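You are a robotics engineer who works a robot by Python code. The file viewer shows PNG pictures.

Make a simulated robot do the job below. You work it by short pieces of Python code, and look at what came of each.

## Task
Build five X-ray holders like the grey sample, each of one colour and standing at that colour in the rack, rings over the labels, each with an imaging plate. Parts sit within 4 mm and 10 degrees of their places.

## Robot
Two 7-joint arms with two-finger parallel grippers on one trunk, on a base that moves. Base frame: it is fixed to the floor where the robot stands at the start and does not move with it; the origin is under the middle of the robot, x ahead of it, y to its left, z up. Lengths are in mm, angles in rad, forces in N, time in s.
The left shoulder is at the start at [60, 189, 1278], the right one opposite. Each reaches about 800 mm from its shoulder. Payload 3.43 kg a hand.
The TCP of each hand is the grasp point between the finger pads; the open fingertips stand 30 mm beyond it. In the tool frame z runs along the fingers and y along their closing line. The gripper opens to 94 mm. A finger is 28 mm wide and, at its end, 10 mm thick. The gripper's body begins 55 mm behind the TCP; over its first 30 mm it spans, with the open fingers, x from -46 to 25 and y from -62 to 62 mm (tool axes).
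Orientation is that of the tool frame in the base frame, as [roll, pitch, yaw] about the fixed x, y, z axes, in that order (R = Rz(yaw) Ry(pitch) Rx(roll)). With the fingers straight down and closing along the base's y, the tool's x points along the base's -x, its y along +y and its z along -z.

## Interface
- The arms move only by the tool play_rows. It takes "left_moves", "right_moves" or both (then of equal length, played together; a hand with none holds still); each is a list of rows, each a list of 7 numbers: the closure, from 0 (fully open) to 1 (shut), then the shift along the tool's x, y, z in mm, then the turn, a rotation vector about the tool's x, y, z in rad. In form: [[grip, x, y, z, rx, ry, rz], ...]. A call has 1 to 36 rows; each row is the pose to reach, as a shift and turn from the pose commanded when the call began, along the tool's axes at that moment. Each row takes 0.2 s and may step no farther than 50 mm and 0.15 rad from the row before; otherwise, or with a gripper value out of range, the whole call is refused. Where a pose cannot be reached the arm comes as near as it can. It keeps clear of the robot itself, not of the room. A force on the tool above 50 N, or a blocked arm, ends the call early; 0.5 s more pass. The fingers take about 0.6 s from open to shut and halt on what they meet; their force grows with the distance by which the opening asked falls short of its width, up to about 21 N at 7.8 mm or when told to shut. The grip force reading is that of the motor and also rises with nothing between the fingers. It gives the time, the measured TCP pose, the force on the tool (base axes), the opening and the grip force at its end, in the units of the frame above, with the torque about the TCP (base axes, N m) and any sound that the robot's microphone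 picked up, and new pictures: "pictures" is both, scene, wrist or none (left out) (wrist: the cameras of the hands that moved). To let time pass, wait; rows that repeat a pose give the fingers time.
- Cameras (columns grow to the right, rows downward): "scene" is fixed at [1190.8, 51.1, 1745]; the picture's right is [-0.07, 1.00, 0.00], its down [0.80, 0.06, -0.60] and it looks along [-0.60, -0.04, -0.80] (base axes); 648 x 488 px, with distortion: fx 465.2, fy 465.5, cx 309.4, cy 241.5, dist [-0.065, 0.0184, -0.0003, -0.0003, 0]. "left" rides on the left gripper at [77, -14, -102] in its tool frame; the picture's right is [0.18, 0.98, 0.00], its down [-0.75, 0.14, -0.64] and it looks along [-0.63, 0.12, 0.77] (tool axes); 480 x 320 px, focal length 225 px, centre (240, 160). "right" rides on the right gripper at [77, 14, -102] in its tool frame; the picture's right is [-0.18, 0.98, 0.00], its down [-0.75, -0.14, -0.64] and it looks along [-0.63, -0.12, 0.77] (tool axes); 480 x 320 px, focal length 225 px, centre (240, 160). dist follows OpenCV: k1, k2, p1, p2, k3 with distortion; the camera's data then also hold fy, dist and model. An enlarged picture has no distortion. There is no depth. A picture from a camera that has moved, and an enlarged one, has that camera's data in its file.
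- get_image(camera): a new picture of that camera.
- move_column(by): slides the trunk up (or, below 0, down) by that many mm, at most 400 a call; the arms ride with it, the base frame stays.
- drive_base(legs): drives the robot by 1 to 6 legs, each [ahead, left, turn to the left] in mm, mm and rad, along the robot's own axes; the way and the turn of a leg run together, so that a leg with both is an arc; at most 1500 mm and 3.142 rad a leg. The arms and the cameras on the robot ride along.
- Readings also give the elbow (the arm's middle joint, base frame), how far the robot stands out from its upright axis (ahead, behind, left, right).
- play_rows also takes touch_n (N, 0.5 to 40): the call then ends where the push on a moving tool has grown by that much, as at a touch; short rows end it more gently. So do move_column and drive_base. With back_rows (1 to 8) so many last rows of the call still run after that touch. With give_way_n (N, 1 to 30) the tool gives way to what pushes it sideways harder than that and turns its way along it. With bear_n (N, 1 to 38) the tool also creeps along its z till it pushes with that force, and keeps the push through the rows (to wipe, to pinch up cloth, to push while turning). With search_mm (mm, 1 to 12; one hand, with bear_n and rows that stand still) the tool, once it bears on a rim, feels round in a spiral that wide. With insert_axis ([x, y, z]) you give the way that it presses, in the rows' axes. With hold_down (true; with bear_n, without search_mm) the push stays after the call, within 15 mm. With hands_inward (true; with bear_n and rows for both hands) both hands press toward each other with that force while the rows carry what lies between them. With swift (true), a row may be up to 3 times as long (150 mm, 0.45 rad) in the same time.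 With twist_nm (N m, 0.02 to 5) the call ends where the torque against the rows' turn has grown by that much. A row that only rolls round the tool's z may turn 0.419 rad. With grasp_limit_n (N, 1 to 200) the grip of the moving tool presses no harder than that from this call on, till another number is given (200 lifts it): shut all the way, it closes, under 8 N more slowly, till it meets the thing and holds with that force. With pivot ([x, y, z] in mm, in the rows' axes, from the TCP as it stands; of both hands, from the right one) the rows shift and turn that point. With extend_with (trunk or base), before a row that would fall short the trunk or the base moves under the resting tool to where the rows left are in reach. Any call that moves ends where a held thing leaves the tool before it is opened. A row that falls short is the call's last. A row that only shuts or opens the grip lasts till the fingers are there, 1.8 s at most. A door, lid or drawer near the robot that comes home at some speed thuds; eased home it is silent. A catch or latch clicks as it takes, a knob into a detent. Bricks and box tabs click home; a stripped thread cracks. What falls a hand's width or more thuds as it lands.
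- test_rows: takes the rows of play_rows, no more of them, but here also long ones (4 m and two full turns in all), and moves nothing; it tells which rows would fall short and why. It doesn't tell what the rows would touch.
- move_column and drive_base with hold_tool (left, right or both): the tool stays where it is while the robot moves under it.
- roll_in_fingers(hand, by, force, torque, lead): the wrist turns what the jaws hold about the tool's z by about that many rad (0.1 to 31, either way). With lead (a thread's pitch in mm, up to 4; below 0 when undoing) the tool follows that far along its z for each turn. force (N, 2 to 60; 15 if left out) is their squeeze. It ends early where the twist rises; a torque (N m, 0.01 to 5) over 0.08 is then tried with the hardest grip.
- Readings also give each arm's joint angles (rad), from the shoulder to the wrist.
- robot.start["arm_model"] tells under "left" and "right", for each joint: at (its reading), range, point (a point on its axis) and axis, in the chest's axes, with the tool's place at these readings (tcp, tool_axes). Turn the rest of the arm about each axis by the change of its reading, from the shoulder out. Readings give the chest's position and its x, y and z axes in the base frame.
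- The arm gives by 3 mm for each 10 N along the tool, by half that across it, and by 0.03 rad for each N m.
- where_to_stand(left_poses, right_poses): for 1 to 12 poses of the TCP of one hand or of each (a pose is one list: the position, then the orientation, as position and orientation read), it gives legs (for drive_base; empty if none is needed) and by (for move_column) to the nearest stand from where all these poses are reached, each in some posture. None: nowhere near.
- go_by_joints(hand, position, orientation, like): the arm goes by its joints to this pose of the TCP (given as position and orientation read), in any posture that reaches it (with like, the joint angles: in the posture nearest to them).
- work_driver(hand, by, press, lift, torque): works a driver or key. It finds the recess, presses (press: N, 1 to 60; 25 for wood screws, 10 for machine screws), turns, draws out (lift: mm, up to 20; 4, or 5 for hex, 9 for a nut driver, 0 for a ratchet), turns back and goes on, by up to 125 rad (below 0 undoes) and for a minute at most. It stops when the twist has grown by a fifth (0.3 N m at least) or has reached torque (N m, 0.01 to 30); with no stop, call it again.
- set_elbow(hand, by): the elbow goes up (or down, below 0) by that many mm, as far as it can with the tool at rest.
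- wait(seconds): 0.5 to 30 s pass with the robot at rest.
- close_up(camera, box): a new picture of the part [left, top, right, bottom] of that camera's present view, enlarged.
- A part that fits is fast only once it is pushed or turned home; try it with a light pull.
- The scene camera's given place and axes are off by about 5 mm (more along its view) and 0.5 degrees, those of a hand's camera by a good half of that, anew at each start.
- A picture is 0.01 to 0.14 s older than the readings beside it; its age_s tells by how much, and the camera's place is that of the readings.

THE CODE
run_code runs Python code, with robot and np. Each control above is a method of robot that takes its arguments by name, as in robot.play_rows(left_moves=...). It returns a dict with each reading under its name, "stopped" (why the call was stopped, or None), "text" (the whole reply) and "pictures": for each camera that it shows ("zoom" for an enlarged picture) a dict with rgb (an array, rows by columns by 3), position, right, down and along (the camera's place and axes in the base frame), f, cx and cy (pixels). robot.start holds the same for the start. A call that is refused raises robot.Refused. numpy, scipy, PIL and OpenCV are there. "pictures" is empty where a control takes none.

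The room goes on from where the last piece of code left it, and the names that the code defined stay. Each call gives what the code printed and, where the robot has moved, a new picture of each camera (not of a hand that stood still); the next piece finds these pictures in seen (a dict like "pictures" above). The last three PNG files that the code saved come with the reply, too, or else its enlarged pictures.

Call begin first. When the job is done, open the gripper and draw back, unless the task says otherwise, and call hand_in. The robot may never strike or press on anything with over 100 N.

Request:
begin()

```text
The code runs in /workdir/runs/start0.
time: 0.0
left_position: [300.3, 293.8, 1222.4]
left_orientation: [3.141, -0.001, 3.14]
left_wrist_force: [0.1, 0.4, 0.6]
left_torque: [-0.02, -0.02, 0.0]
left_gripper_width: 94.0
left_gripper_force: 0.1
left_joint angles: [0.414, 0.038, -0.007, 2.323, 0.002, 0.785, -0.415]
left_elbow: [101.6, 207.5, 1595.1]
right_position: [293.1, -291.7, 1173.8]
right_orientation: [-3.14, -0.001, -3.141]
right_wrist_force: [-0.4, -0.3, 0.5]
right_torque: [-0.05, -0.02, -0.03]
right_gripper_width: 94.0
right_gripper_force: 0.1
right_joint angles: [0.415, -0.023, 0.281, 2.274, 0.0, 0.609, -0.415]
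right_elbow: [122.5, -218.7, 1581.4]
trunk travel left (down, up): [-850.0, 140.0]
robot x, y, heading: [3.0, -0.8, 0.003]
stands out: [353.0, 230.0, 356.0, 353.0]
chest position: [1.4, -0.5, 1278.2]
chest axes: [[1.0, 0.0, -0.0006], [0.0, 1.0, 0.0], [0.0006, 0.0, 1.0]]
at 0 s; pictures: scene, right, left
```

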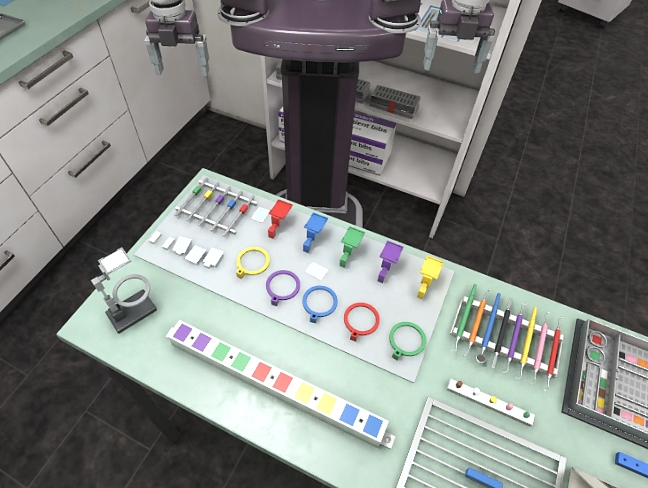

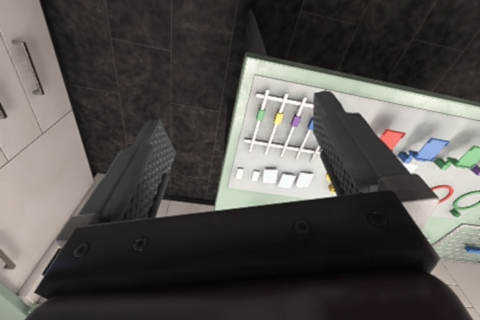

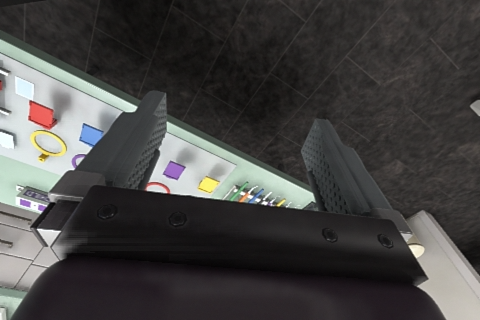

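```python
from PIL import Image
import cv2, json
print(robot.start.keys())
print(json.dumps({k:v for k,v in robot.start.items() if k not in ('pictures','text')},default=str)[:5000])
def save(p,name):
    Image.fromarray(p['rgb']).save(name)
r=robot.close_up(camera='scene',box=[70,230,190,340]); 
z=r['pictures']['zoom']; print({k:v for k,v in z.items() if k!='rgb'}, z['rgb'].shape); save(z,'a.png')
r=robot.close_up(camera='scene',box=[140,165,290,280]); save(r['pictures']['zoom'],'b.png')
r=robot.close_up(camera='scene',box=[220,190,460,370]); save(r['pictures']['zoom'],'c.png')
```

```text
dict_keys(['stopped', 'text', 'time', 'left_position', 'left_orientation', 'left_wrist_force', 'left_torque', 'left_gripper_width', 'left_gripper_force', 'left_joint angles', 'left_elbow', 'right_position', 'right_orientation', 'right_wrist_force', 'right_torque', 'right_gripper_width', 'right_gripper_force', 'right_joint angles', 'right_elbow', 'trunk travel left (down, up)', 'robot x, y, heading', 'stands out', 'chest position', 'chest axes', 'pictures', 'arm_model'])
{"stopped": null, "time": 0.0, "left_position": [300.3, 293.8, 1222.4], "left_orientation": [3.141, -0.001, 3.14], "left_wrist_force": [0.1, 0.4, 0.6], "left_torque": [-0.02, -0.02, 0.0], "left_gripper_width": 94.0, "left_gripper_force": 0.1, "left_joint angles": [0.414, 0.038, -0.007, 2.323, 0.002, 0.785, -0.415], "left_elbow": [101.6, 207.5, 1595.1], "right_position": [293.1, -291.7, 1173.8], "right_orientation": [-3.14, -0.001, -3.141], "right_wrist_force": [-0.4, -0.3, 0.5], "right_torque": [-0.05, -0.02, -0.03], "right_gripper_width": 94.0, "right_gripper_force": 0.1, "right_joint angles": [0.415, -0.023, 0.281, 2.274, 0.0, 0.609, -0.415], "right_elbow": [122.5, -218.7, 1581.4], "trunk travel left (down, up)": [-850.0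, 140.0], "robot x, y, heading": [3.0, -0.8, 0.003], "stands out": [353.0, 230.0, 356.0, 353.0], "chest position": [1.4, -0.5, 1278.2], "chest axes": [[1.0, 0.0, -0.0006], [0.0, 1.0, 0.0], [0.0006, 0.0, 1.0]], "arm_model": {"left": {"at": [0.41399, 0.0391, -0.00681, 2.32303, 0.00122, 0.7854, -0.41609], "range": [[-2.25147, 2.25147], [-0.31416, 2.70526], [-0.45379, 1.65806], [0.03491, 2.56563], [-2.86234, 2.86234], [-2.00713, 0.95993], [-3.00197, 3.00197]], "point": [[59.3, 188.8, -99.6], [59.3, 188.8, 0.4], [64.9, 191.3, 159.1], [101.2, 207.3, 316.7], [179.7, 241.8, 280.1], [299.0, 294.2, 150.2], [299.1, 294.2, 80.2]], "axis": [[-0.0006, 0.0, 1.0], [-0.4023, 0.9155, -0.0002], [-0.4023, 0.9155, -0.0002], [-0.4023, 0.9155, -0.0002], [-0.6483, -0.2847, 0.7062], [-0.4031, 0.9151, -0.0011], [-0.0016, 0.0005, 1.0]], "slides": [false, false, false, false, false, false, false], "tcp": [299.3, 294.1, -54.8], "tool_axes": [[-1.0, 0.0012, -0.0016], [0.0012, 1.0, -0.0005], [0.0016, -0.0005, -1.0]]}, "right": {"at": [0.41609, -0.02286, 0.28187, 2.27347, -0.00017, 0.60929, -0.41609], "range": [[-2.25147, 2.25147], [-0.31416, 2.70526], [-0.45379, 1.65806], [0.03491, 2.56563], [-2.86234, 2.86234], [-2.00713, 0.95993], [-3.00197, 3.00197]], "point": [[59.3, -188.8, -99.6], [59.3, -188.8, 0.4], [55.8, -187.4, 159.2], [123.6, -217.3, 303.8], [194.9, -248.9, 252.7], [291.3, -291.4, 101.9], [291.3, -291.4, 31.9]], "axis": [[0.0006, 0.0, -1.0], [0.4042, 0.9147, 0.0002], [0.4042, 0.9147, 0.0002], [0.4042, 0.9147, 0.0002], [0.5238, -0.2313, -0.8198], [0.4041, 0.9147, 0.0001], [0.0004, 0.0, -1.0]], "slides": [false, false, false, false, false, false, false], "tcp": [291.4, -291.4, -103.1], "tool_axes": [[-1.0, -0.0001, -0.0004], [-0.0001, 1.0, 0.0], [0.0004, 0.0, -1.0]]}}}
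{'position': array([1190.8,   51.1, 1745. ]), 'right': array([-0.0691,  0.9976,  0.    ]), 'down': array([ 0.7973,  0.0553, -0.601 ]), 'along': array([-0.5996, -0.0416, -0.7992]), 'f': 2025.8, 'cx': 1115.9, 'cy': 50.5, 'age_s': 0.035} (488, 648, 3)
at 0 s; pictures: a.png, b.png, c.png
```

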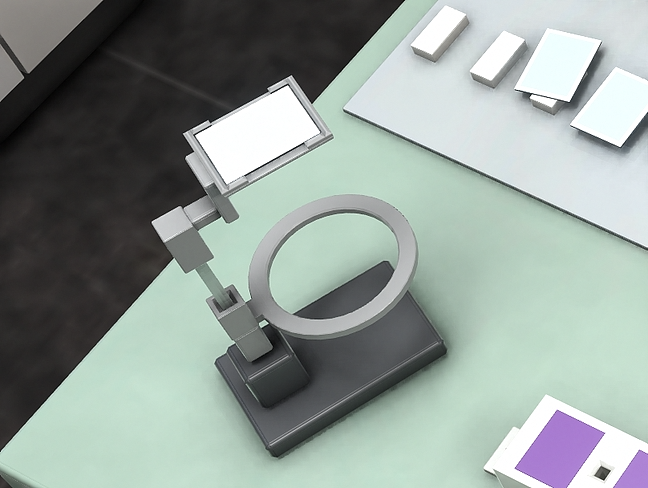

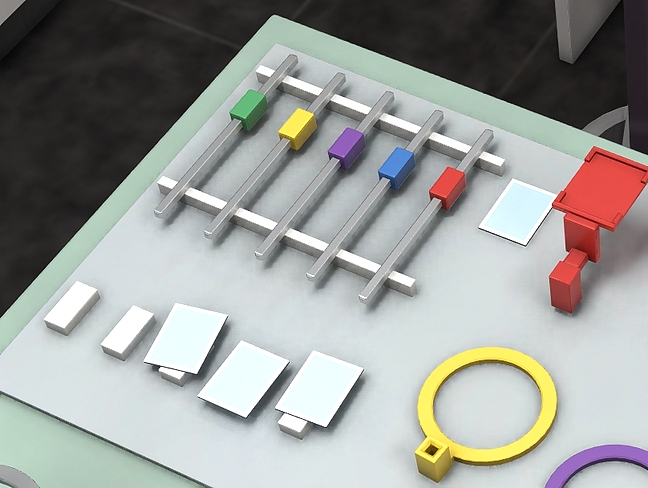

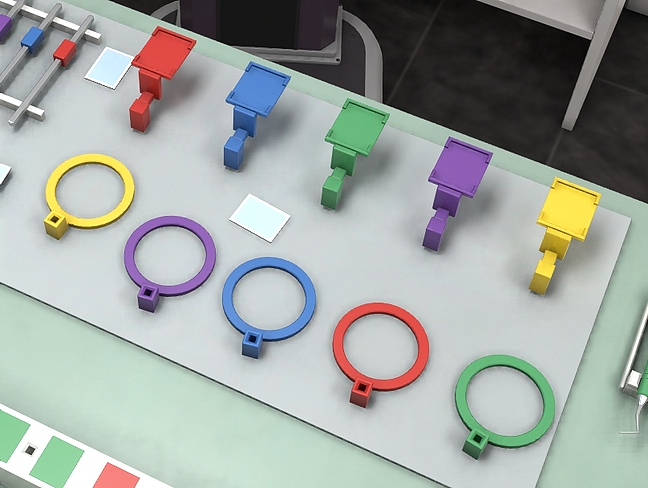

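```python
r=robot.close_up(camera='scene',box=[155,300,405,460]); save(r['pictures']['zoom'],'a.png')
r=robot.close_up(camera='scene',box=[85,243,160,300]); save(r['pictures']['zoom'],'b.png')
r=robot.close_up(camera='scene',box=[245,192,335,260]); save(r['pictures']['zoom'],'c.png')
```

```text
at 0 s; pictures: a.png, b.png, c.png
```

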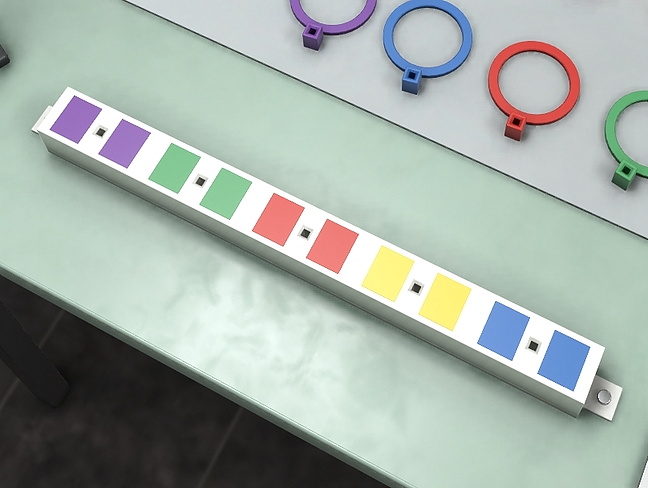

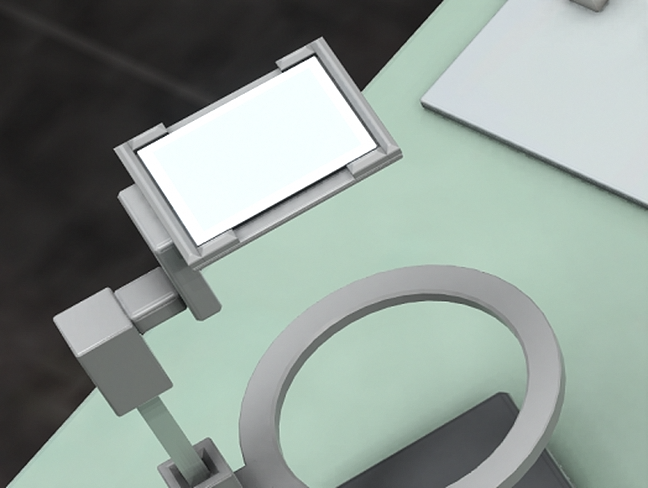

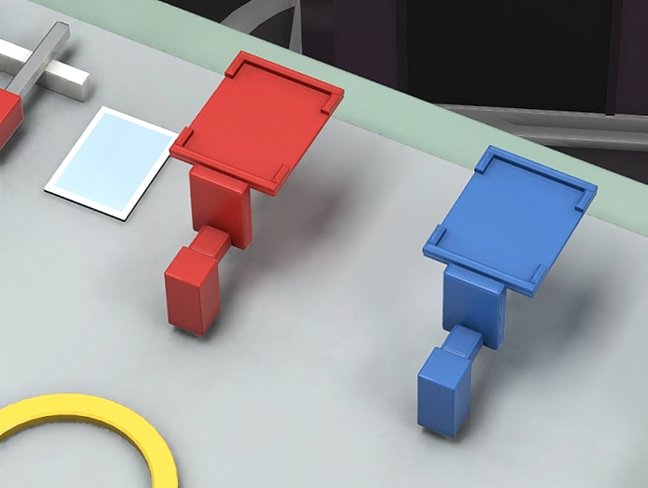

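```python
import time
from scipy.spatial.transform import Rotation as Rot
np.set_printoptions(precision=2,suppress=True,linewidth=160)
S0=robot.start['pictures']
for k,p in S0.items(): print(k,{a:b for a,b in p.items() if a!='rgb'})
def ray(p,u,v):
    f=p['f']; fy=p.get('fy',f)
    x=(u-p['cx'])/f; y=(v-p['cy'])/fy
    if p.get('dist') is not None:
        K=np.array([[f,0,p['cx']],[0,fy,p['cy']],[0,0,1.]])
        x,y=cv2.undistortPoints(np.array([[[u,v]]],float),K,np.array(p['dist'],float))[0,0]
    d=np.array(p['along'])+x*np.array(p['right'])+y*np.array(p['down'])
    return np.array(p['position'],float), d/np.linalg.norm(d)
def onz(p,u,v,z):
    o,d=ray(p,u,v); return o+d*(z-o[2])/d[2]
def tri(rays):
    A=np.zeros((3,3));b=np.zeros(3)
    for o,d in rays:
        M=np.eye(3)-np.outer(d,d);A+=M;b+=M@o
    X=np.linalg.solve(A,b)
    return X,[round(float(np.linalg.norm(np.cross(X-o,d))),2) for o,d in rays]
print(tri([ray(S0['scene'],204,169),ray(S0['right'],246,54)]))
print(tri([ray(S0['scene'],253,261),ray(S0['left'],48,144)]))
print(tri([ray(S0['scene'],431,266),ray(S0['left'],209,184)]))
print(tri([ray(S0['scene'],260,214),ray(S0['left'],24,87)]))
```

```text
scene {'position': array([1190.8,   51.1, 1745. ]), 'right': array([-0.07,  1.  ,  0.  ]), 'down': array([ 0.8 ,  0.06, -0.6 ]), 'along': array([-0.6 , -0.04, -0.8 ]), 'f': 465.2, 'cx': 309.4, 'cy': 241.5, 'fy': 465.5, 'dist': array([-0.07,  0.02, -0.  , -0.  ,  0.  ]), 'model': 'radial', 'age_s': 0.035}
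right {'position': array([ 215.7, -276.5, 1276.1]), 'right': array([0.18, 0.98, 0.  ]), 'down': array([ 0.75, -0.14,  0.64]), 'along': array([ 0.63, -0.12, -0.77]), 'f': 225.4, 'cx': 240.0, 'cy': 160.0, 'age_s': 0.027}
left {'position': array([ 224.2,  278.9, 1324.2]), 'right': array([-0.18,  0.98, -0.  ]), 'down': array([0.75, 0.14, 0.64]), 'along': array([ 0.63,  0.12, -0.77]), 'f': 225.4, 'cx': 240.0, 'cy': 160.0, 'age_s': 0.033}
(array([ 320.39, -287.33,  879.19]), [2.06, 2.06])
(array([ 614.82, -112.9 ,  891.6 ]), [2.18, 2.18])
(array([631.42, 272.71, 937.1 ]), [4.38, 4.38])
(array([ 475.63, -115.29,  887.61]), [3.42, 3.42])
at 0 s; pictures: none, as the robot has not moved
```

```python
sc=S0['scene']
for n,(u,v,z) in dict(tc0=(204,169,885),tc1=(58,333,885),te1=(648,341,885),te2=(340,486,885),
  hp=(194,339,915),hg=(232,358,915),hr=(273,378,915),hy=(315,399,915),hb=(361,421,915),
  rod_g0=(207,178,900),rod_g1=(176,214,900),rod_r0=(253,195,900),rod_r1=(224,234,900),
  ringY=(253,261,888),ringG=(408,339,888),trayR=(280,208,937),trayY=(431,265,937),
  pl1=(183,244,895),pl2=(196,253,895),pl3=(214,255,895),pl4=(260,214,887),pl5=(317,270,887),sample=(115,315,900)).items():
    print(n,onz(sc,u,v,z))
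```

```text
tc0 [ 326.61 -287.09  885.  ]
tc1 [ 815.4  -491.66  885.  ]
te1 [752.48 717.37 885.  ]
te2 [1054.31   93.21  885.  ]
hp [ 819.53 -199.03  915.  ]
hg [ 852.6  -118.83  915.  ]
hr [885.73 -37.12 915.  ]
hy [919.18  42.33 915.  ]
hb [952.58 124.85 915.  ]
rod_g0 [ 373.35 -266.73  900.  ]
rod_g1 [ 496.88 -316.82  900.  ]
rod_r0 [ 423.68 -141.26  900.  ]
rod_r1 [ 548.89 -190.79  900.  ]
ringY [ 610.97 -115.59  888.  ]
ringG [777.67 220.3  888.  ]
trayR [493.21 -65.04 937.  ]
trayY [628.61 268.5  937.  ]
pl1 [ 580.23 -281.06  895.  ]
pl2 [ 603.08 -245.73  895.  ]
pl3 [ 605.67 -204.    895.  ]
pl4 [ 472.42 -118.43  887.  ]
pl5 [624.38  28.61 887.  ]
sample [ 772.84 -378.13  900.  ]
at 0 s; pictures: none, as the robot has not moved
```

```python
TH=-0.389
r=robot.drive_base(legs=[[60,60,0],[0,0,TH-0.003]])
print(r['text'])
x,y,h=r['robot x, y, heading']
A=np.array([np.cos(TH),np.sin(TH),0]);B=np.array([-np.sin(TH),np.cos(TH),0]);Z=np.array([0,0,1.])
T=np.stack([A,B,Z],1)
def W(a,b=None,z=None):
    return T@np.array(a if b is None else [a,b,z],float)
def Tb(p): return T.T@np.array(p,float)
d=W(170,230,0)-np.array([x,y,0])
r=robot.drive_base(legs=[[d[0]*np.cos(h)+d[1]*np.sin(h),-d[0]*np.sin(h)+d[1]*np.cos(h),0]])
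print(r['text'])
```

```text
time: 2.4
left_position: [450.6, 215.2, 1222.7]
left_orientation: [3.141, 0.002, 2.746]
left_wrist_force: [1.0, -0.2, 0.4]
left_torque: [0.0, 0.02, 0.0]
left_gripper_width: 94.0
left_gripper_force: 0.2
left_joint angles: [0.414, 0.04, -0.007, 2.323, 0.0, 0.785, -0.415]
left_elbow: [235.6, 209.1, 1592.5]
right_position: [218.6, -321.9, 1173.4]
right_orientation: [-3.141, -0.002, 2.748]
right_wrist_force: [0.4, -0.4, 0.1]
right_torque: [0.02, 0.01, -0.04]
right_gripper_width: 94.0
right_gripper_force: 0.0
right_joint angles: [0.415, -0.023, 0.283, 2.274, 0.0, 0.609, -0.415]
right_elbow: [92.6, -193.8, 1583.1]
trunk travel left (down, up): [-850.0, 140.0]
robot x, y, heading: [60.1, 55.5, -0.395]
stands out: [353.0, 257.0, 356.0, 353.0]
chest position: [61.1, 59.1, 1277.3]
chest axes: [[0.9235, -0.3836, -0.0005], [0.3836, 0.9235, -0.0001], [0.0005, -0.0001, 1.0]]
time: 4.2
left_position: [629.7, 305.3, 1224.4]
left_orientation: [3.14, -0.001, 2.742]
left_wrist_force: [-0.9, -0.2, 0.0]
left_torque: [-0.01, 0.03, 0.01]
left_gripper_width: 94.0
left_gripper_force: 0.0
left_joint angles: [0.415, 0.038, -0.007, 2.323, 0.002, 0.785, -0.417]
left_elbow: [417.5, 303.8, 1594.7]
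right_position: [396.4, -230.9, 1173.9]
right_orientation: [3.139, 0.001, 2.745]
right_wrist_force: [0.1, -0.1, -0.5]
right_torque: [0.0, -0.01, -0.04]
right_gripper_width: 94.0
right_gripper_force: 0.0
right_joint angles: [0.415, -0.024, 0.283, 2.274, -0.002, 0.609, -0.414]
right_elbow: [275.1, -93.6, 1579.8]
trunk travel left (down, up): [-850.0, 140.0]
robot x, y, heading: [244.6, 152.9, -0.398]
stands out: [350.0, 255.0, 353.0, 356.0]
chest position: [239.4, 151.0, 1277.5]
chest axes: [[0.9219, -0.3875, 0.0017], [0.3875, 0.9219, 0.0024], [-0.0024, -0.0015, 1.0]]
at 4 s; pictures: scene, right, left
```

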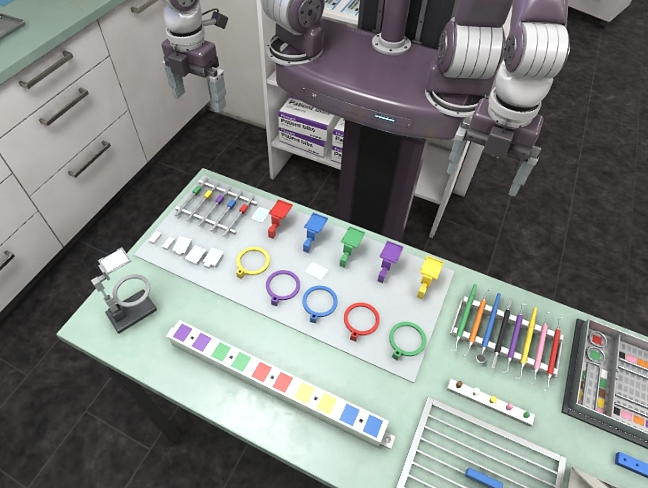

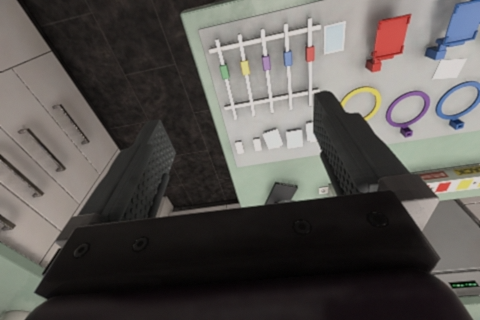

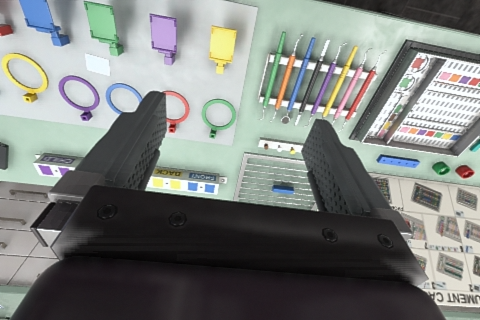

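```python
def zoom(cam,box,name=None,rot=False):
    p=robot.close_up(camera=cam,box=[int(b) for b in box])['pictures']['zoom']
    if name:
        im=Image.fromarray(p['rgb'])
        (im.rotate(180) if rot else im).save(name)
    return p
p=zoom('left',[120,130,250,215],'a.png',True); print(p['rgb'].shape)
p=zoom('left',[0,110,130,200],'b.png',True)
p=zoom('right',[350,130,480,215],'c.png',True)
```

```text
(320, 480, 3)
at 4 s; pictures: a.png, b.png, c.png
```

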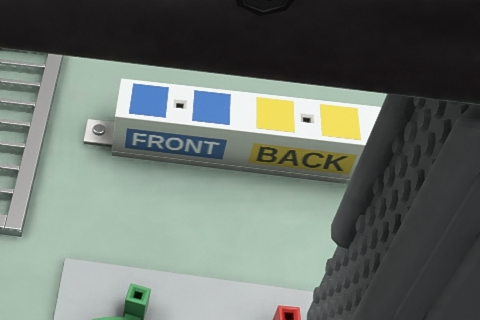

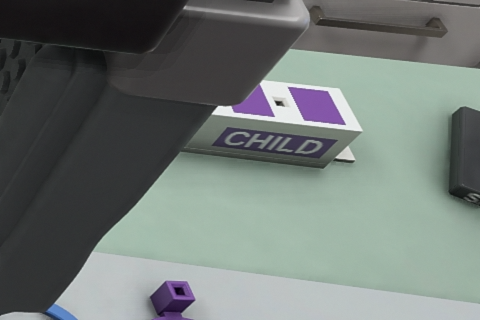

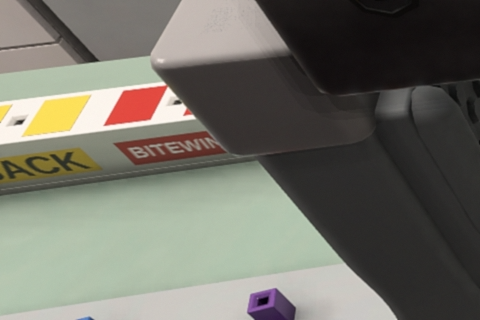

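```python
zoom('scene',[140,0,260,120],'a.png'); zoom('scene',[430,80,570,200],'b.png')
ST={'r':r}
GR={'left':0.0,'right':0.0}
def upd(r):
    ST['r']=r; return r
def pose(h,r=None):
    r=r or ST['r']
    return np.array(r[h+'_position'],float),Rot.from_euler('xyz',r[h+'_orientation']).as_matrix()
def Rt(yaw=0,tilt=0,roll=0):
    # table-frame orientation: tilt forward (deg) in the direction yaw (deg), roll about own z
    R0=np.diag([-1.,1,-1])
    return T@Rot.from_euler('z',yaw,degrees=True).as_matrix()@Rot.from_euler('y',-tilt,degrees=True).as_matrix()@R0@Rot.from_euler('z',roll,degrees=True).as_matrix()
def g_of(w): return float(np.clip(1-w/94.,0,1))
def rows_to(h,p,R,grip=None,step=40,rstep=0.12,frm=None):
    p0,R0=frm or pose(h)
    d=R0.T@(p-p0); rv=Rot.from_matrix(R0.T@R).as_rotvec()
    n=int(max(1,np.ceil(np.linalg.norm(d)/step),np.ceil(np.linalg.norm(rv)/rstep)))
    g=GR[h] if grip is None else grip
    return [[g]+list(d*(i+1)/n)+list(rv*(i+1)/n) for i in range(n)]
def play(h,rows,**k):
    rows=[[float(x) for x in r] for r in rows]
    r=upd(robot.play_rows(**{h+'_moves':rows},**k)); GR[h]=rows[-1][0]
    if r['stopped']: print('STOPPED:',r['stopped'])
    return r
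def show(h):
    r=ST['r'];p,R=pose(h)
    print(h,'pos',Tb(p),'z',Tb(R[:,2]),'y',Tb(R[:,1]),'F',Tb(r[h+'_wrist_force']),'w',r[h+'_gripper_width'],'gf',r[h+'_gripper_force'],'t',r['time'])
def test(h,a,R):
    rows=rows_to(h,W(a),R,step=120,rstep=0.3)
    return robot.test_rows(**{h+'_moves':[[float(x) for x in r] for r in rows]})['text']
def go(h,a,R=None,grip=None,step=40,rstep=0.12,fix=0,**k):
    p=W(a)
    if R is None: R=pose(h)[1]
    rows=rows_to(h,p,R,grip,step,rstep)
    while len(rows)>35:
        r=play(h,rows[:30],**k)
        if r['stopped']: return r
        rows=rows_to(h,p,R,grip,step,rstep)
    r=play(h,rows+[rows[-1]],**k)
    for i in range(fix):
        if r['stopped']: break
        p1,R1=pose(h)
        if np.linalg.norm(p1-p)<0.35 and Rot.from_matrix(R1.T@R).magnitude()<0.004: break
        rows=rows_to(h,p,R,grip); r=play(h,rows+[rows[-1]],**k)
    p1,R1=pose(h); e=np.linalg.norm(p1-p); er=Rot.from_matrix(R1.T@R).magnitude()
    if e>3 or er>0.03: print('OFF TARGET',round(e,1),round(er,3), [l for l in r['text'].split('\n') if not l.startswith(('left_','right_','chest','trunk','stands','robot x','time'))])
    return r
print(test('right',[520,-30,1020],Rt()))
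print(test('right',[780,-50,1080],Rt()))
print(test('right',[833,126,960],Rt(0,45)))
print(test('right',[833,476,960],Rt(0,45)))
print(test('right',[500,-100,920],Rt(0,-45)))
```

```text
every row is in reach
right hand would fall short: row 3 (row 3: joint 6 at its end (1 is at the shoulder); short by 36.0 mm and 0.0 rad; no clear posture reaches the last pose from here; it does with the base 100.0 mm ahead and 0.0 to the left; it does with the tool turned by [0.105, -0.244, 0.0] rad about the base axes; with extend_with the robot looks for a place from which the rows are in reach)
every row is in reach
right hand would fall short: row 6 (row 6: the arm is stretched; short by 73.0 mm and 0.07 rad; no clear posture reaches the last pose from here; it does with the base 71.0 mm ahead and 71.0 to the left and the trunk moved by -150.0; with extend_with the robot looks for a place from which the rows are in reach)
right hand would fall short: row 3 (row 3: joint 6 at its end (1 is at the shoulder); short by 38.0 mm and 0.122 rad; no clear posture reaches the last pose from here; it does with the base 100.0 mm ahead and 0.0 to the left; it does with the tool turned by [-0.175, 0.07, 0.192] rad about the base axes; with extend_with the robot looks for a place from which the rows are in reach)
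at 4 s; pictures: scene, a.png, b.png
```

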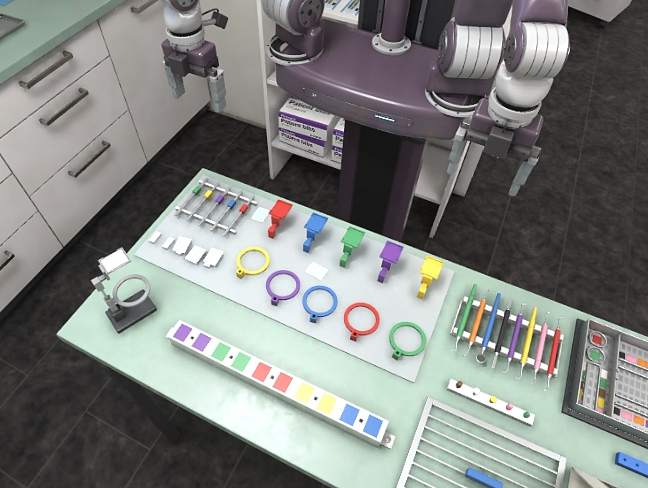

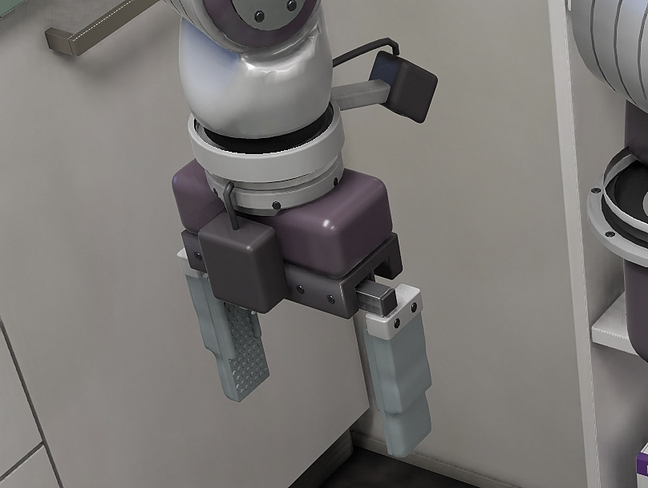

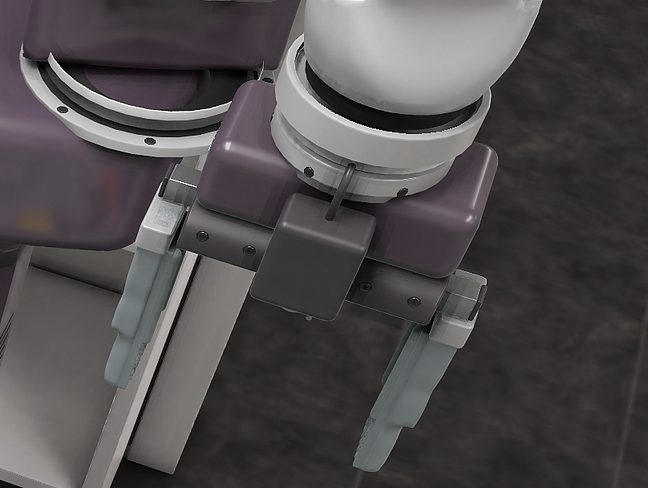

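```python
def base():
    r=ST['r']; c=Tb(r['chest position']); x,y,h=r['robot x, y, heading']
    ca=np.array(r['chest axes'])
    return c,h
def drive(a,b,**k):
    c,h=base()
    d=W(a-c[0],b-c[1],0)
    r=upd(robot.drive_base(legs=[[float(d[0]*np.cos(h)+d[1]*np.sin(h)),float(-d[0]*np.sin(h)+d[1]*np.cos(h)),0.0]],**k))
    if r['stopped']: print('STOPPED',r['stopped'])
    print('base',base()); return r
drive(250,230)
show('right');show('left')
r=go('right',[700,-60,1120],Rt(0,10))
show('right')
```

```text
base (array([ 254.89,  232.44, 1276.8 ]), -0.398)
right pos [ 542.32  -60.65 1173.8 ] z [-0.  0. -1.] y [0.01 1.   0.  ] F [-0.2 -0.3 -0.5] w 94.0 gf 0.0 t 5.9
left pos [ 556.77  524.77 1220.9 ] z [-0. -0. -1.] y [ 0.01  1.   -0.  ] F [ 1.06 -0.75 -0.1 ] w 94.0 gf 0.0 t 5.9
right pos [ 698.35  -58.73 1119.5 ] z [ 0.18  0.   -0.98] y [-0.  1.  0.] F [0.15 0.17 0.3 ] w 94.0 gf 0.1 t 7.6
at 8 s; pictures: scene, right, left
```

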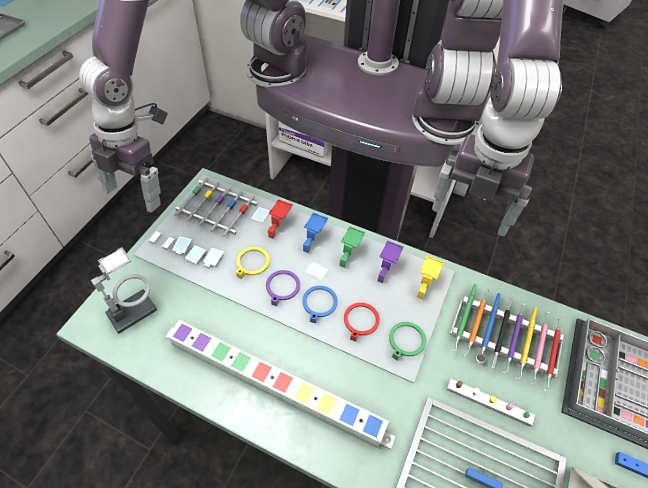

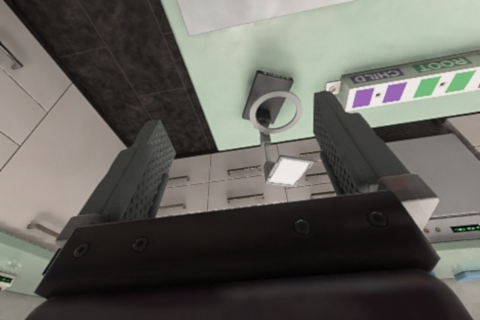

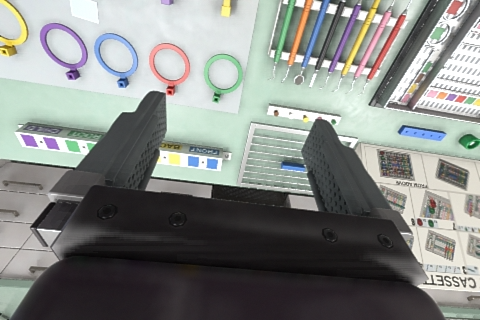

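```python
def hires(cam,box,k=4,name=None,rot=False):
    # stitched enlarged view as one virtual pinhole picture
    Wd,Hd=(648,488) if cam=='scene' else (480,320)
    tw,th=Wd//k,Hd//k
    l,t,r_,b=[int(round(x)) for x in box]; l=max(l,0);t=max(t,0);r_=min(r_,Wd);b=min(b,Hd)
    nx=int(np.ceil((r_-l)/tw)); ny=int(np.ceil((b-t)/th))
    tiles=[]
    for j in range(ny):
        for i in range(nx):
            x0=min(l+i*tw,Wd-tw); y0=min(t+j*th,Hd-th)
            tiles.append(robot.close_up(camera=cam,box=[x0,y0,x0+tw,y0+th])['pictures']['zoom'])
    f=tiles[0]['f']; cx=tiles[0]['cx']; cy=tiles[0]['cy']
    offs=[(cx-q['cx']*f/q['f'],cy-q['cy']*f/q['f']) for q in tiles]
    w=int(round(max(o[0] for o in offs)))+Wd; h=int(round(max(o[1] for o in offs)))+Hd
    out=np.zeros((h,w,3),np.uint8)
    for q,o in zip(tiles,offs):
        s=f/q['f']
        M=np.array([[s,0,o[0]],[0,s,o[1]]],float)
        im=cv2.warpAffine(q['rgb'],M,(w,h),flags=cv2.INTER_LINEAR,borderMode=cv2.BORDER_REPLICATE)
        m=cv2.warpAffine(np.ones(q['rgb'].shape[:2],np.uint8),M,(w,h),flags=cv2.INTER_NEAREST)>0
        out[m]=im[m]
    p=dict(tiles[0]); p['rgb']=out; p['cam']=cam
    if cam!='scene': p['tool']=pose(cam); p['w']=ST['r'][cam+'_gripper_width']
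    if name:
        im=Image.fromarray(out); (im.rotate(180) if rot else im).save(name)
    return p
t0=time.time()
p=hires('right',[230,55,330,200],6,'a.png',True)
print(time.time()-t0,p['rgb'].shape,{k:(list(v) if isinstance(v,np.ndarray) else v) for k,v in p.items() if k!='rgb'})
PS=[p]
q=seen['right'];print({k:(list(v) if isinstance(v,np.ndarray) else v) for k,v in q.items() if k!='rgb'})
```

```text
7.775912761688232 (956, 960, 3) {'position': [np.float64(543.2), np.float64(-271.2), np.float64(1204.8)], 'right': [np.float64(0.5361), np.float64(0.8435), np.float64(0.0326)], 'down': [np.float64(0.5312), np.float64(-0.3671), np.float64(0.7636)], 'along': [np.float64(0.6561), np.float64(-0.392), np.float64(-0.6449)], 'f': 1352.3, 'cx': 60.0, 'cy': 631.0, 'age_s': 0.027, 'cam': 'right', 'tool': (array([ 623.9, -319.2, 1119.5]), array([[-0.91,  0.38,  0.16],
       [ 0.37,  0.93, -0.07],
       [-0.18,  0.  , -0.98]])), 'w': 94.0}
{'position': [np.float64(543.2), np.float64(-271.2), np.float64(1204.8)], 'right': [np.float64(0.5361), np.float64(0.8435), np.float64(0.0326)], 'down': [np.float64(0.5312), np.float64(-0.3671), np.float64(0.7636)], 'along': [np.float64(0.6561), np.float64(-0.392), np.float64(-0.6449)], 'f': 225.4, 'cx': 240.0, 'cy': 160.0, 'age_s': 0.027}
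at 8 s; pictures: a.png
```

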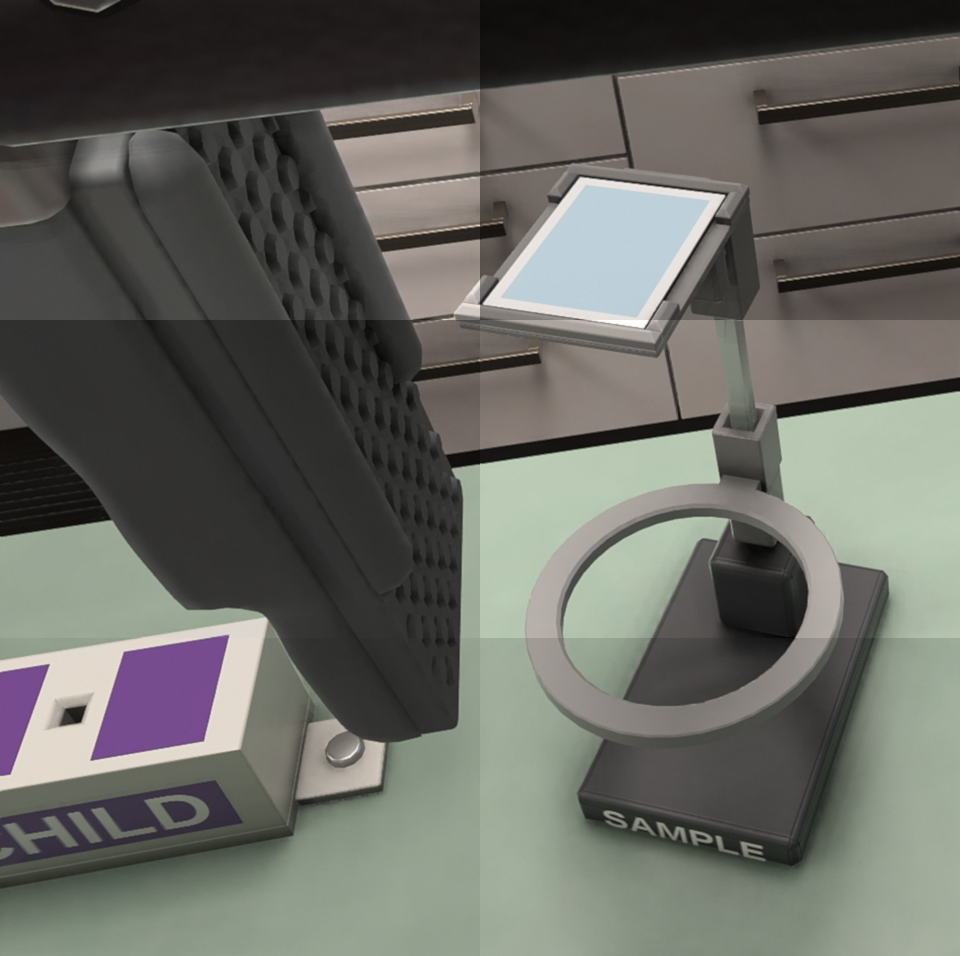

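```python
def camR(p): return np.stack([p['right'],p['down'],p['along']],1).astype(float)
MOUNT={}
for h in ('left','right'):
    q=seen[h]; p0,R0=pose(h); MOUNT[h]=(R0.T@(q['position']-p0),R0.T@camR(q)); print(h,MOUNT[h])
def viewpose(h,target,R,dist,uv=(240,80)):
    t,Rc=MOUNT[h]; d=np.array([(uv[0]-240)/225.4,(uv[1]-160)/225.4,1]); d/=np.linalg.norm(d)
    return np.array(target,float)-Tb(R@(t+Rc@d*dist))
V=[]
for yaw,tilt,roll,dist in [(0,0,0,240),(40,0,0,240),(85,0,0,240),(-40,0,0,240),(-80,0,0,240),(0,25,0,260),(30,30,0,300),(0,-10,0,240),(60,20,50,250)]:
    R=Rt(yaw,tilt,roll); a=viewpose('right',[833,257,915],R,dist); V.append((a,R))
    print(yaw,tilt,roll,a,test('right',a,R)[:150])
```

```text
left (array([  78.  ,  -14.79, -102.14]), array([[ 0.19, -0.75, -0.63],
       [ 0.98,  0.14,  0.12],
       [ 0.  , -0.64,  0.76]]))
right (array([  76.24,   14.28, -100.38]), array([[-0.18, -0.76, -0.63],
       [ 0.98, -0.14, -0.12],
       [ 0.  , -0.64,  0.77]]))
0 0 0 [ 827.59  258.05 1039.79] right hand would fall short: row 3 (row 3: joint 6 at its end (1 is at the shoulder); short by 16.0 mm and 0.0 rad; the last pose is in reach with the
40 0 0 [ 828.18  254.33 1039.79] right hand would fall short: row 3 (row 3: joint 3, 6 at its end (1 is at the shoulder); short by 11.0 mm and 0.017 rad; the last pose is in reach wit
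85 0 0 [ 831.48  251.7  1039.79] right hand would fall short: row 5 (row 5: joint 6 at its end (1 is at the shoulder); short by 16.0 mm and 0.07 rad; the last pose is in reach with th
-40 0 0 [ 829.53  261.28 1039.79] right hand would fall short: row 3 (row 3: joint 6 at its end (1 is at the shoulder); short by 20.0 mm and 0.035 rad; no clear posture reaches the las
-80 0 0 [ 833.09  262.51 1039.79] right hand would fall short: row 5 (row 5: joint 6 at its end (1 is at the shoulder); short by 25.0 mm and 0.087 rad; no clear posture reaches the las
0 25 0 [ 761.26  259.33 1039.94] every row is in reach
30 30 0 [ 732.78  204.77 1058.91] every row is in reach
0 -10 0 [ 849.34  258.05 1038.83] right hand would fall short: row 3, 4 (row 3: joint 6 at its end (1 is at the shoulder); short by 16.0 mm and 0.017 rad; no clear posture reaches the 
60 20 50 [ 801.21  217.62 1039.58] every row is in reach
at 8 s; pictures: scene
```

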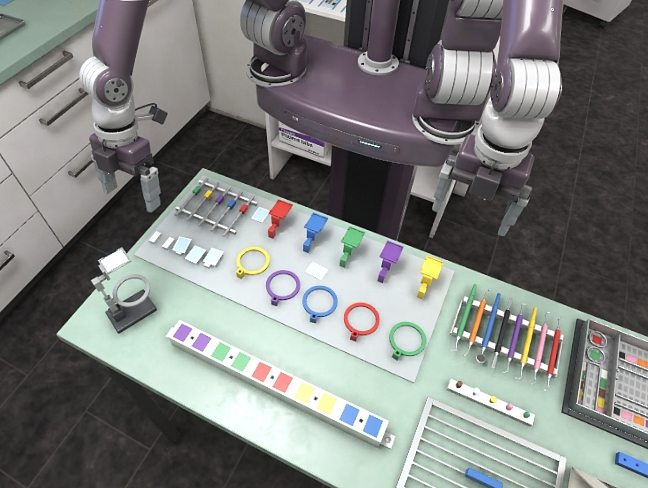

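```python
go('right',[660,60,1120],Rt(0,10))
drive(288,350)
for a,R in V: print(a,test('right',a,R)[:120])
def proj(p,X):
    X=np.atleast_2d(X); c=(X-p['position'])@camR(p)
    return np.stack([p['cx']+p['f']*c[:,0]/c[:,2],p['cy']+p['f']*c[:,1]/c[:,2]],1)
def grab(cam):
    r=robot.get_image(camera=cam); p=r['pictures'][cam]; return p
a,R=V[0]; go('right',a,R); show('right')
p=grab('right'); print(proj(p,[W(833,257,915)]))
p=hires('right',[120,30,360,130],4,'a.png',True)
```

```text
OFF TARGET 3.2 0.005 ["right joints allow a turn about the tool's z of: [2.967, -2.967]"]
base (array([ 287.65,  349.72, 1277.6 ]), -0.396)
[ 827.59  258.05 1039.79] every row is in reach
[ 828.18  254.33 1039.79] every row is in reach
[ 831.48  251.7  1039.79] every row is in reach
[ 829.53  261.28 1039.79] every row is in reach
[ 833.09  262.51 1039.79] every row is in reach
[ 761.26  259.33 1039.94] every row is in reach
[ 732.78  204.77 1058.91] every row is in reach
[ 849.34  258.05 1038.83] right hand would fall short: row 2 (row 2: joint 6 at its end (1 is at the shoulder); short by 27.0 mm and 0.052 rad; no
[ 801.21  217.62 1039.58] every row is in reach
OFF TARGET 3.0 0.002 ["right joints allow a turn about the tool's z of: [2.793, -3.142]"]
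right pos [ 827.49  255.85 1041.9 ] z [-0. -0. -1.] y [-0.  1. -0.] F [ 0.85  0.03 -0.7 ] w 94.0 gf 0.1 t 12.5
[[240.22  79.57]]
at 12 s; pictures: scene, right, left, a.png
```

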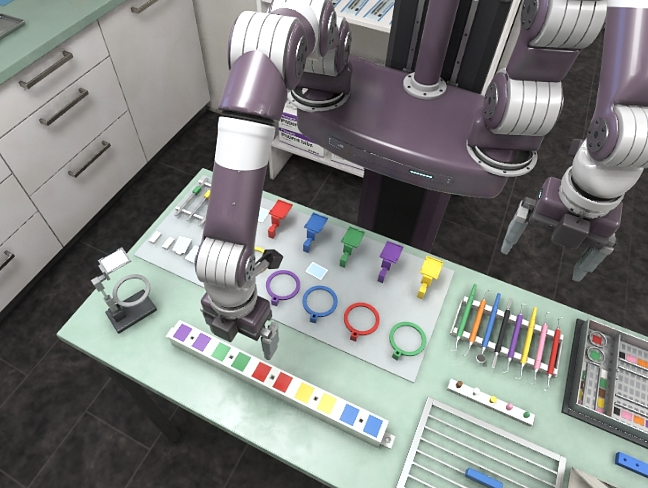

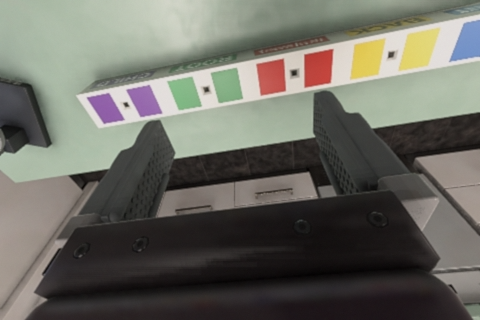

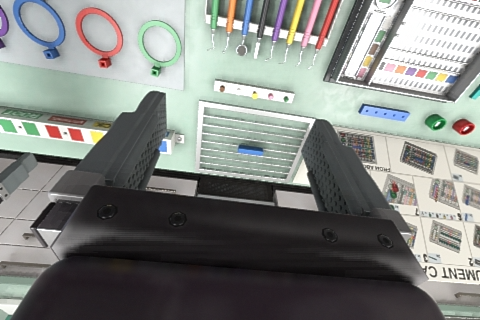

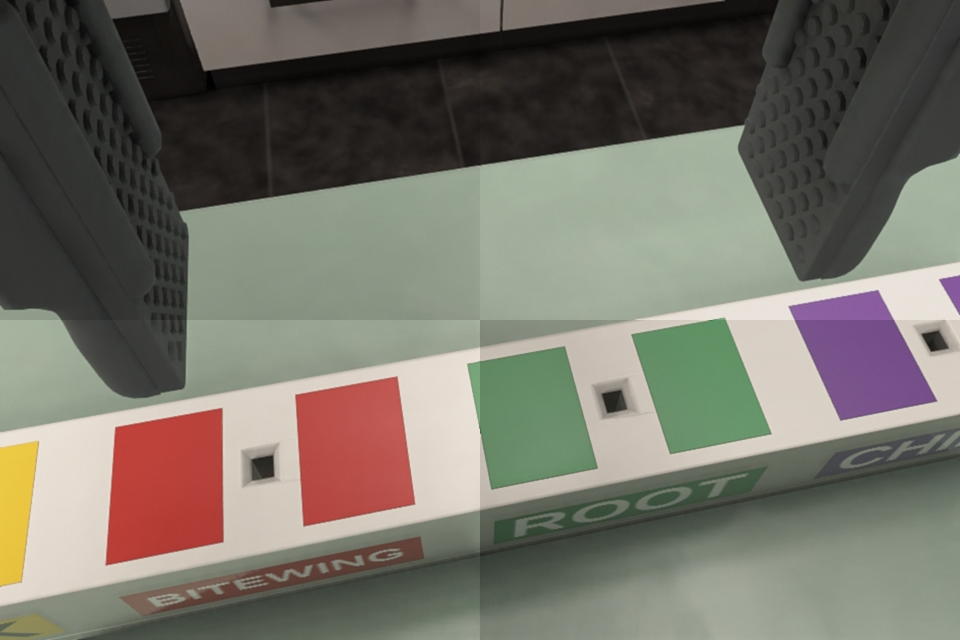

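```python
CMD={h:pose(h) for h in ('left','right')}
def play(h,rows,**k):
    rows=[[float(x) for x in r] for r in rows]
    r=upd(robot.play_rows(**{h+'_moves':rows},**k)); GR[h]=rows[-1][0]
    p0,R0=CMD[h]; l=np.array(rows[-1])
    CMD[h]=(p0+R0@l[1:4],R0@Rot.from_rotvec(l[4:7]).as_matrix())
    if r['stopped'] or 'bear_n' in k or 'give_way_n' in k:
        if r['stopped']: print('STOPPED:',r['stopped'])
        CMD[h]=pose(h)
    return r
def extra(r): return [l for l in r['text'].split('\n') if not l.startswith(('left_','right_','chest','trunk','stands','robot x','time','right joints allow','left joints allow'))]
def go(h,a,R=None,grip=None,step=40,rstep=0.12,**k):
    p=W(a)
    if R is None: R=CMD[h][1]
    rows=rows_to(h,p,R,grip,step,rstep,frm=CMD[h])
    while len(rows)>35:
        r=play(h,rows[:30],**k)
        if r['stopped']: return r
        rows=rows_to(h,p,R,grip,step,rstep,frm=CMD[h])
    r=play(h,rows+[rows[-1]],**k)
    p1,R1=pose(h); e=np.linalg.norm(p1-p); er=Rot.from_matrix(R1.T@R).magnitude()
    if (e>5 or er>0.03) and not r['stopped']: print('OFF TARGET',round(e,1),round(er,3),extra(r))
    elif extra(r): print(extra(r))
    return r
CAL=[]
def calview(h):
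    p=hires(h,[120,10,360,170],2); p['cmd']=CMD[h]; p['joints']=ST['r'][h+'_joint angles']; p['chest']=(ST['r']['chest position'],ST['r']['chest axes']); CAL.append(p)
    p0,R0=pose(h); pc,Rc=CMD[h]
    print('read-cmd',Tb(p0-pc),1000*Rot.from_matrix(Rc.T@R0).as_rotvec(),'cam in read',R0.T@(p['position']-p0),'cam in cmd',Rc.T@(p['position']-pc))
calview('right')
for i in [1,2,8,6,5,3,4]:
    a,R=V[i]; go('right',a,R); calview('right')
Image.fromarray(np.vstack([np.hstack([c['rgb'] for c in CAL[i:i+2]]) for i in (0,2,4,6)])).save('a.png')
```

```text
read-cmd [0. 0. 0.] [0. 0. 0.] cam in read [  77.69   15.8  -101.45] cam in cmd [  77.69   15.8  -101.45]
read-cmd [ 0.04  1.07 -1.19] [-4.59 -0.01  3.54] cam in read [  76.76   14.09 -101.34] cam in cmd [  76.     14.69 -100.21]
read-cmd [-0.05  1.12  1.51] [1.59 0.   1.94] cam in read [ 76.95  13.35 -99.02] cam in cmd [  75.81   13.8  -100.51]
read-cmd [ 0.48  0.97 -0.18] [-4.31 -0.77  1.49] cam in read [  77.13   14.35 -100.24] cam in cmd [ 76.63  14.8  -99.7 ]
read-cmd [-0.8   0.37 -2.11] [-1.58 -2.41  5.19] cam in read [  75.83   14.05 -100.39] cam in cmd [ 77.49  15.   -98.66]
read-cmd [-0.87  1.77  0.76] [ 1.36 -3.67  4.16] cam in read [  77.39   14.78 -100.09] cam in cmd [  78.17   17.   -100.84]
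OFF TARGET 30.5 0.364 ['right hand out of reach, approached as far as the arm can: row 5 (row 5: joint 5 at its end (1 is at the shoulder); short by 12.0 mm and 0.122 rad)']
read-cmd [-30.49   0.42  -0.49] [ -68.62 -188.58 -303.41] cam in read [  77.64   16.59 -101.91] cam in cmd [119.14 -35.75 -84.91]
OFF TARGET 30.7 0.366 []
read-cmd [-30.67   1.22   0.71] [-174.62 -107.85 -302.98] cam in read [  78.65   15.44 -101.99] cam in cmd [ 93.96 -57.12 -92.61]
at 26 s; pictures: scene, right, a.png
```

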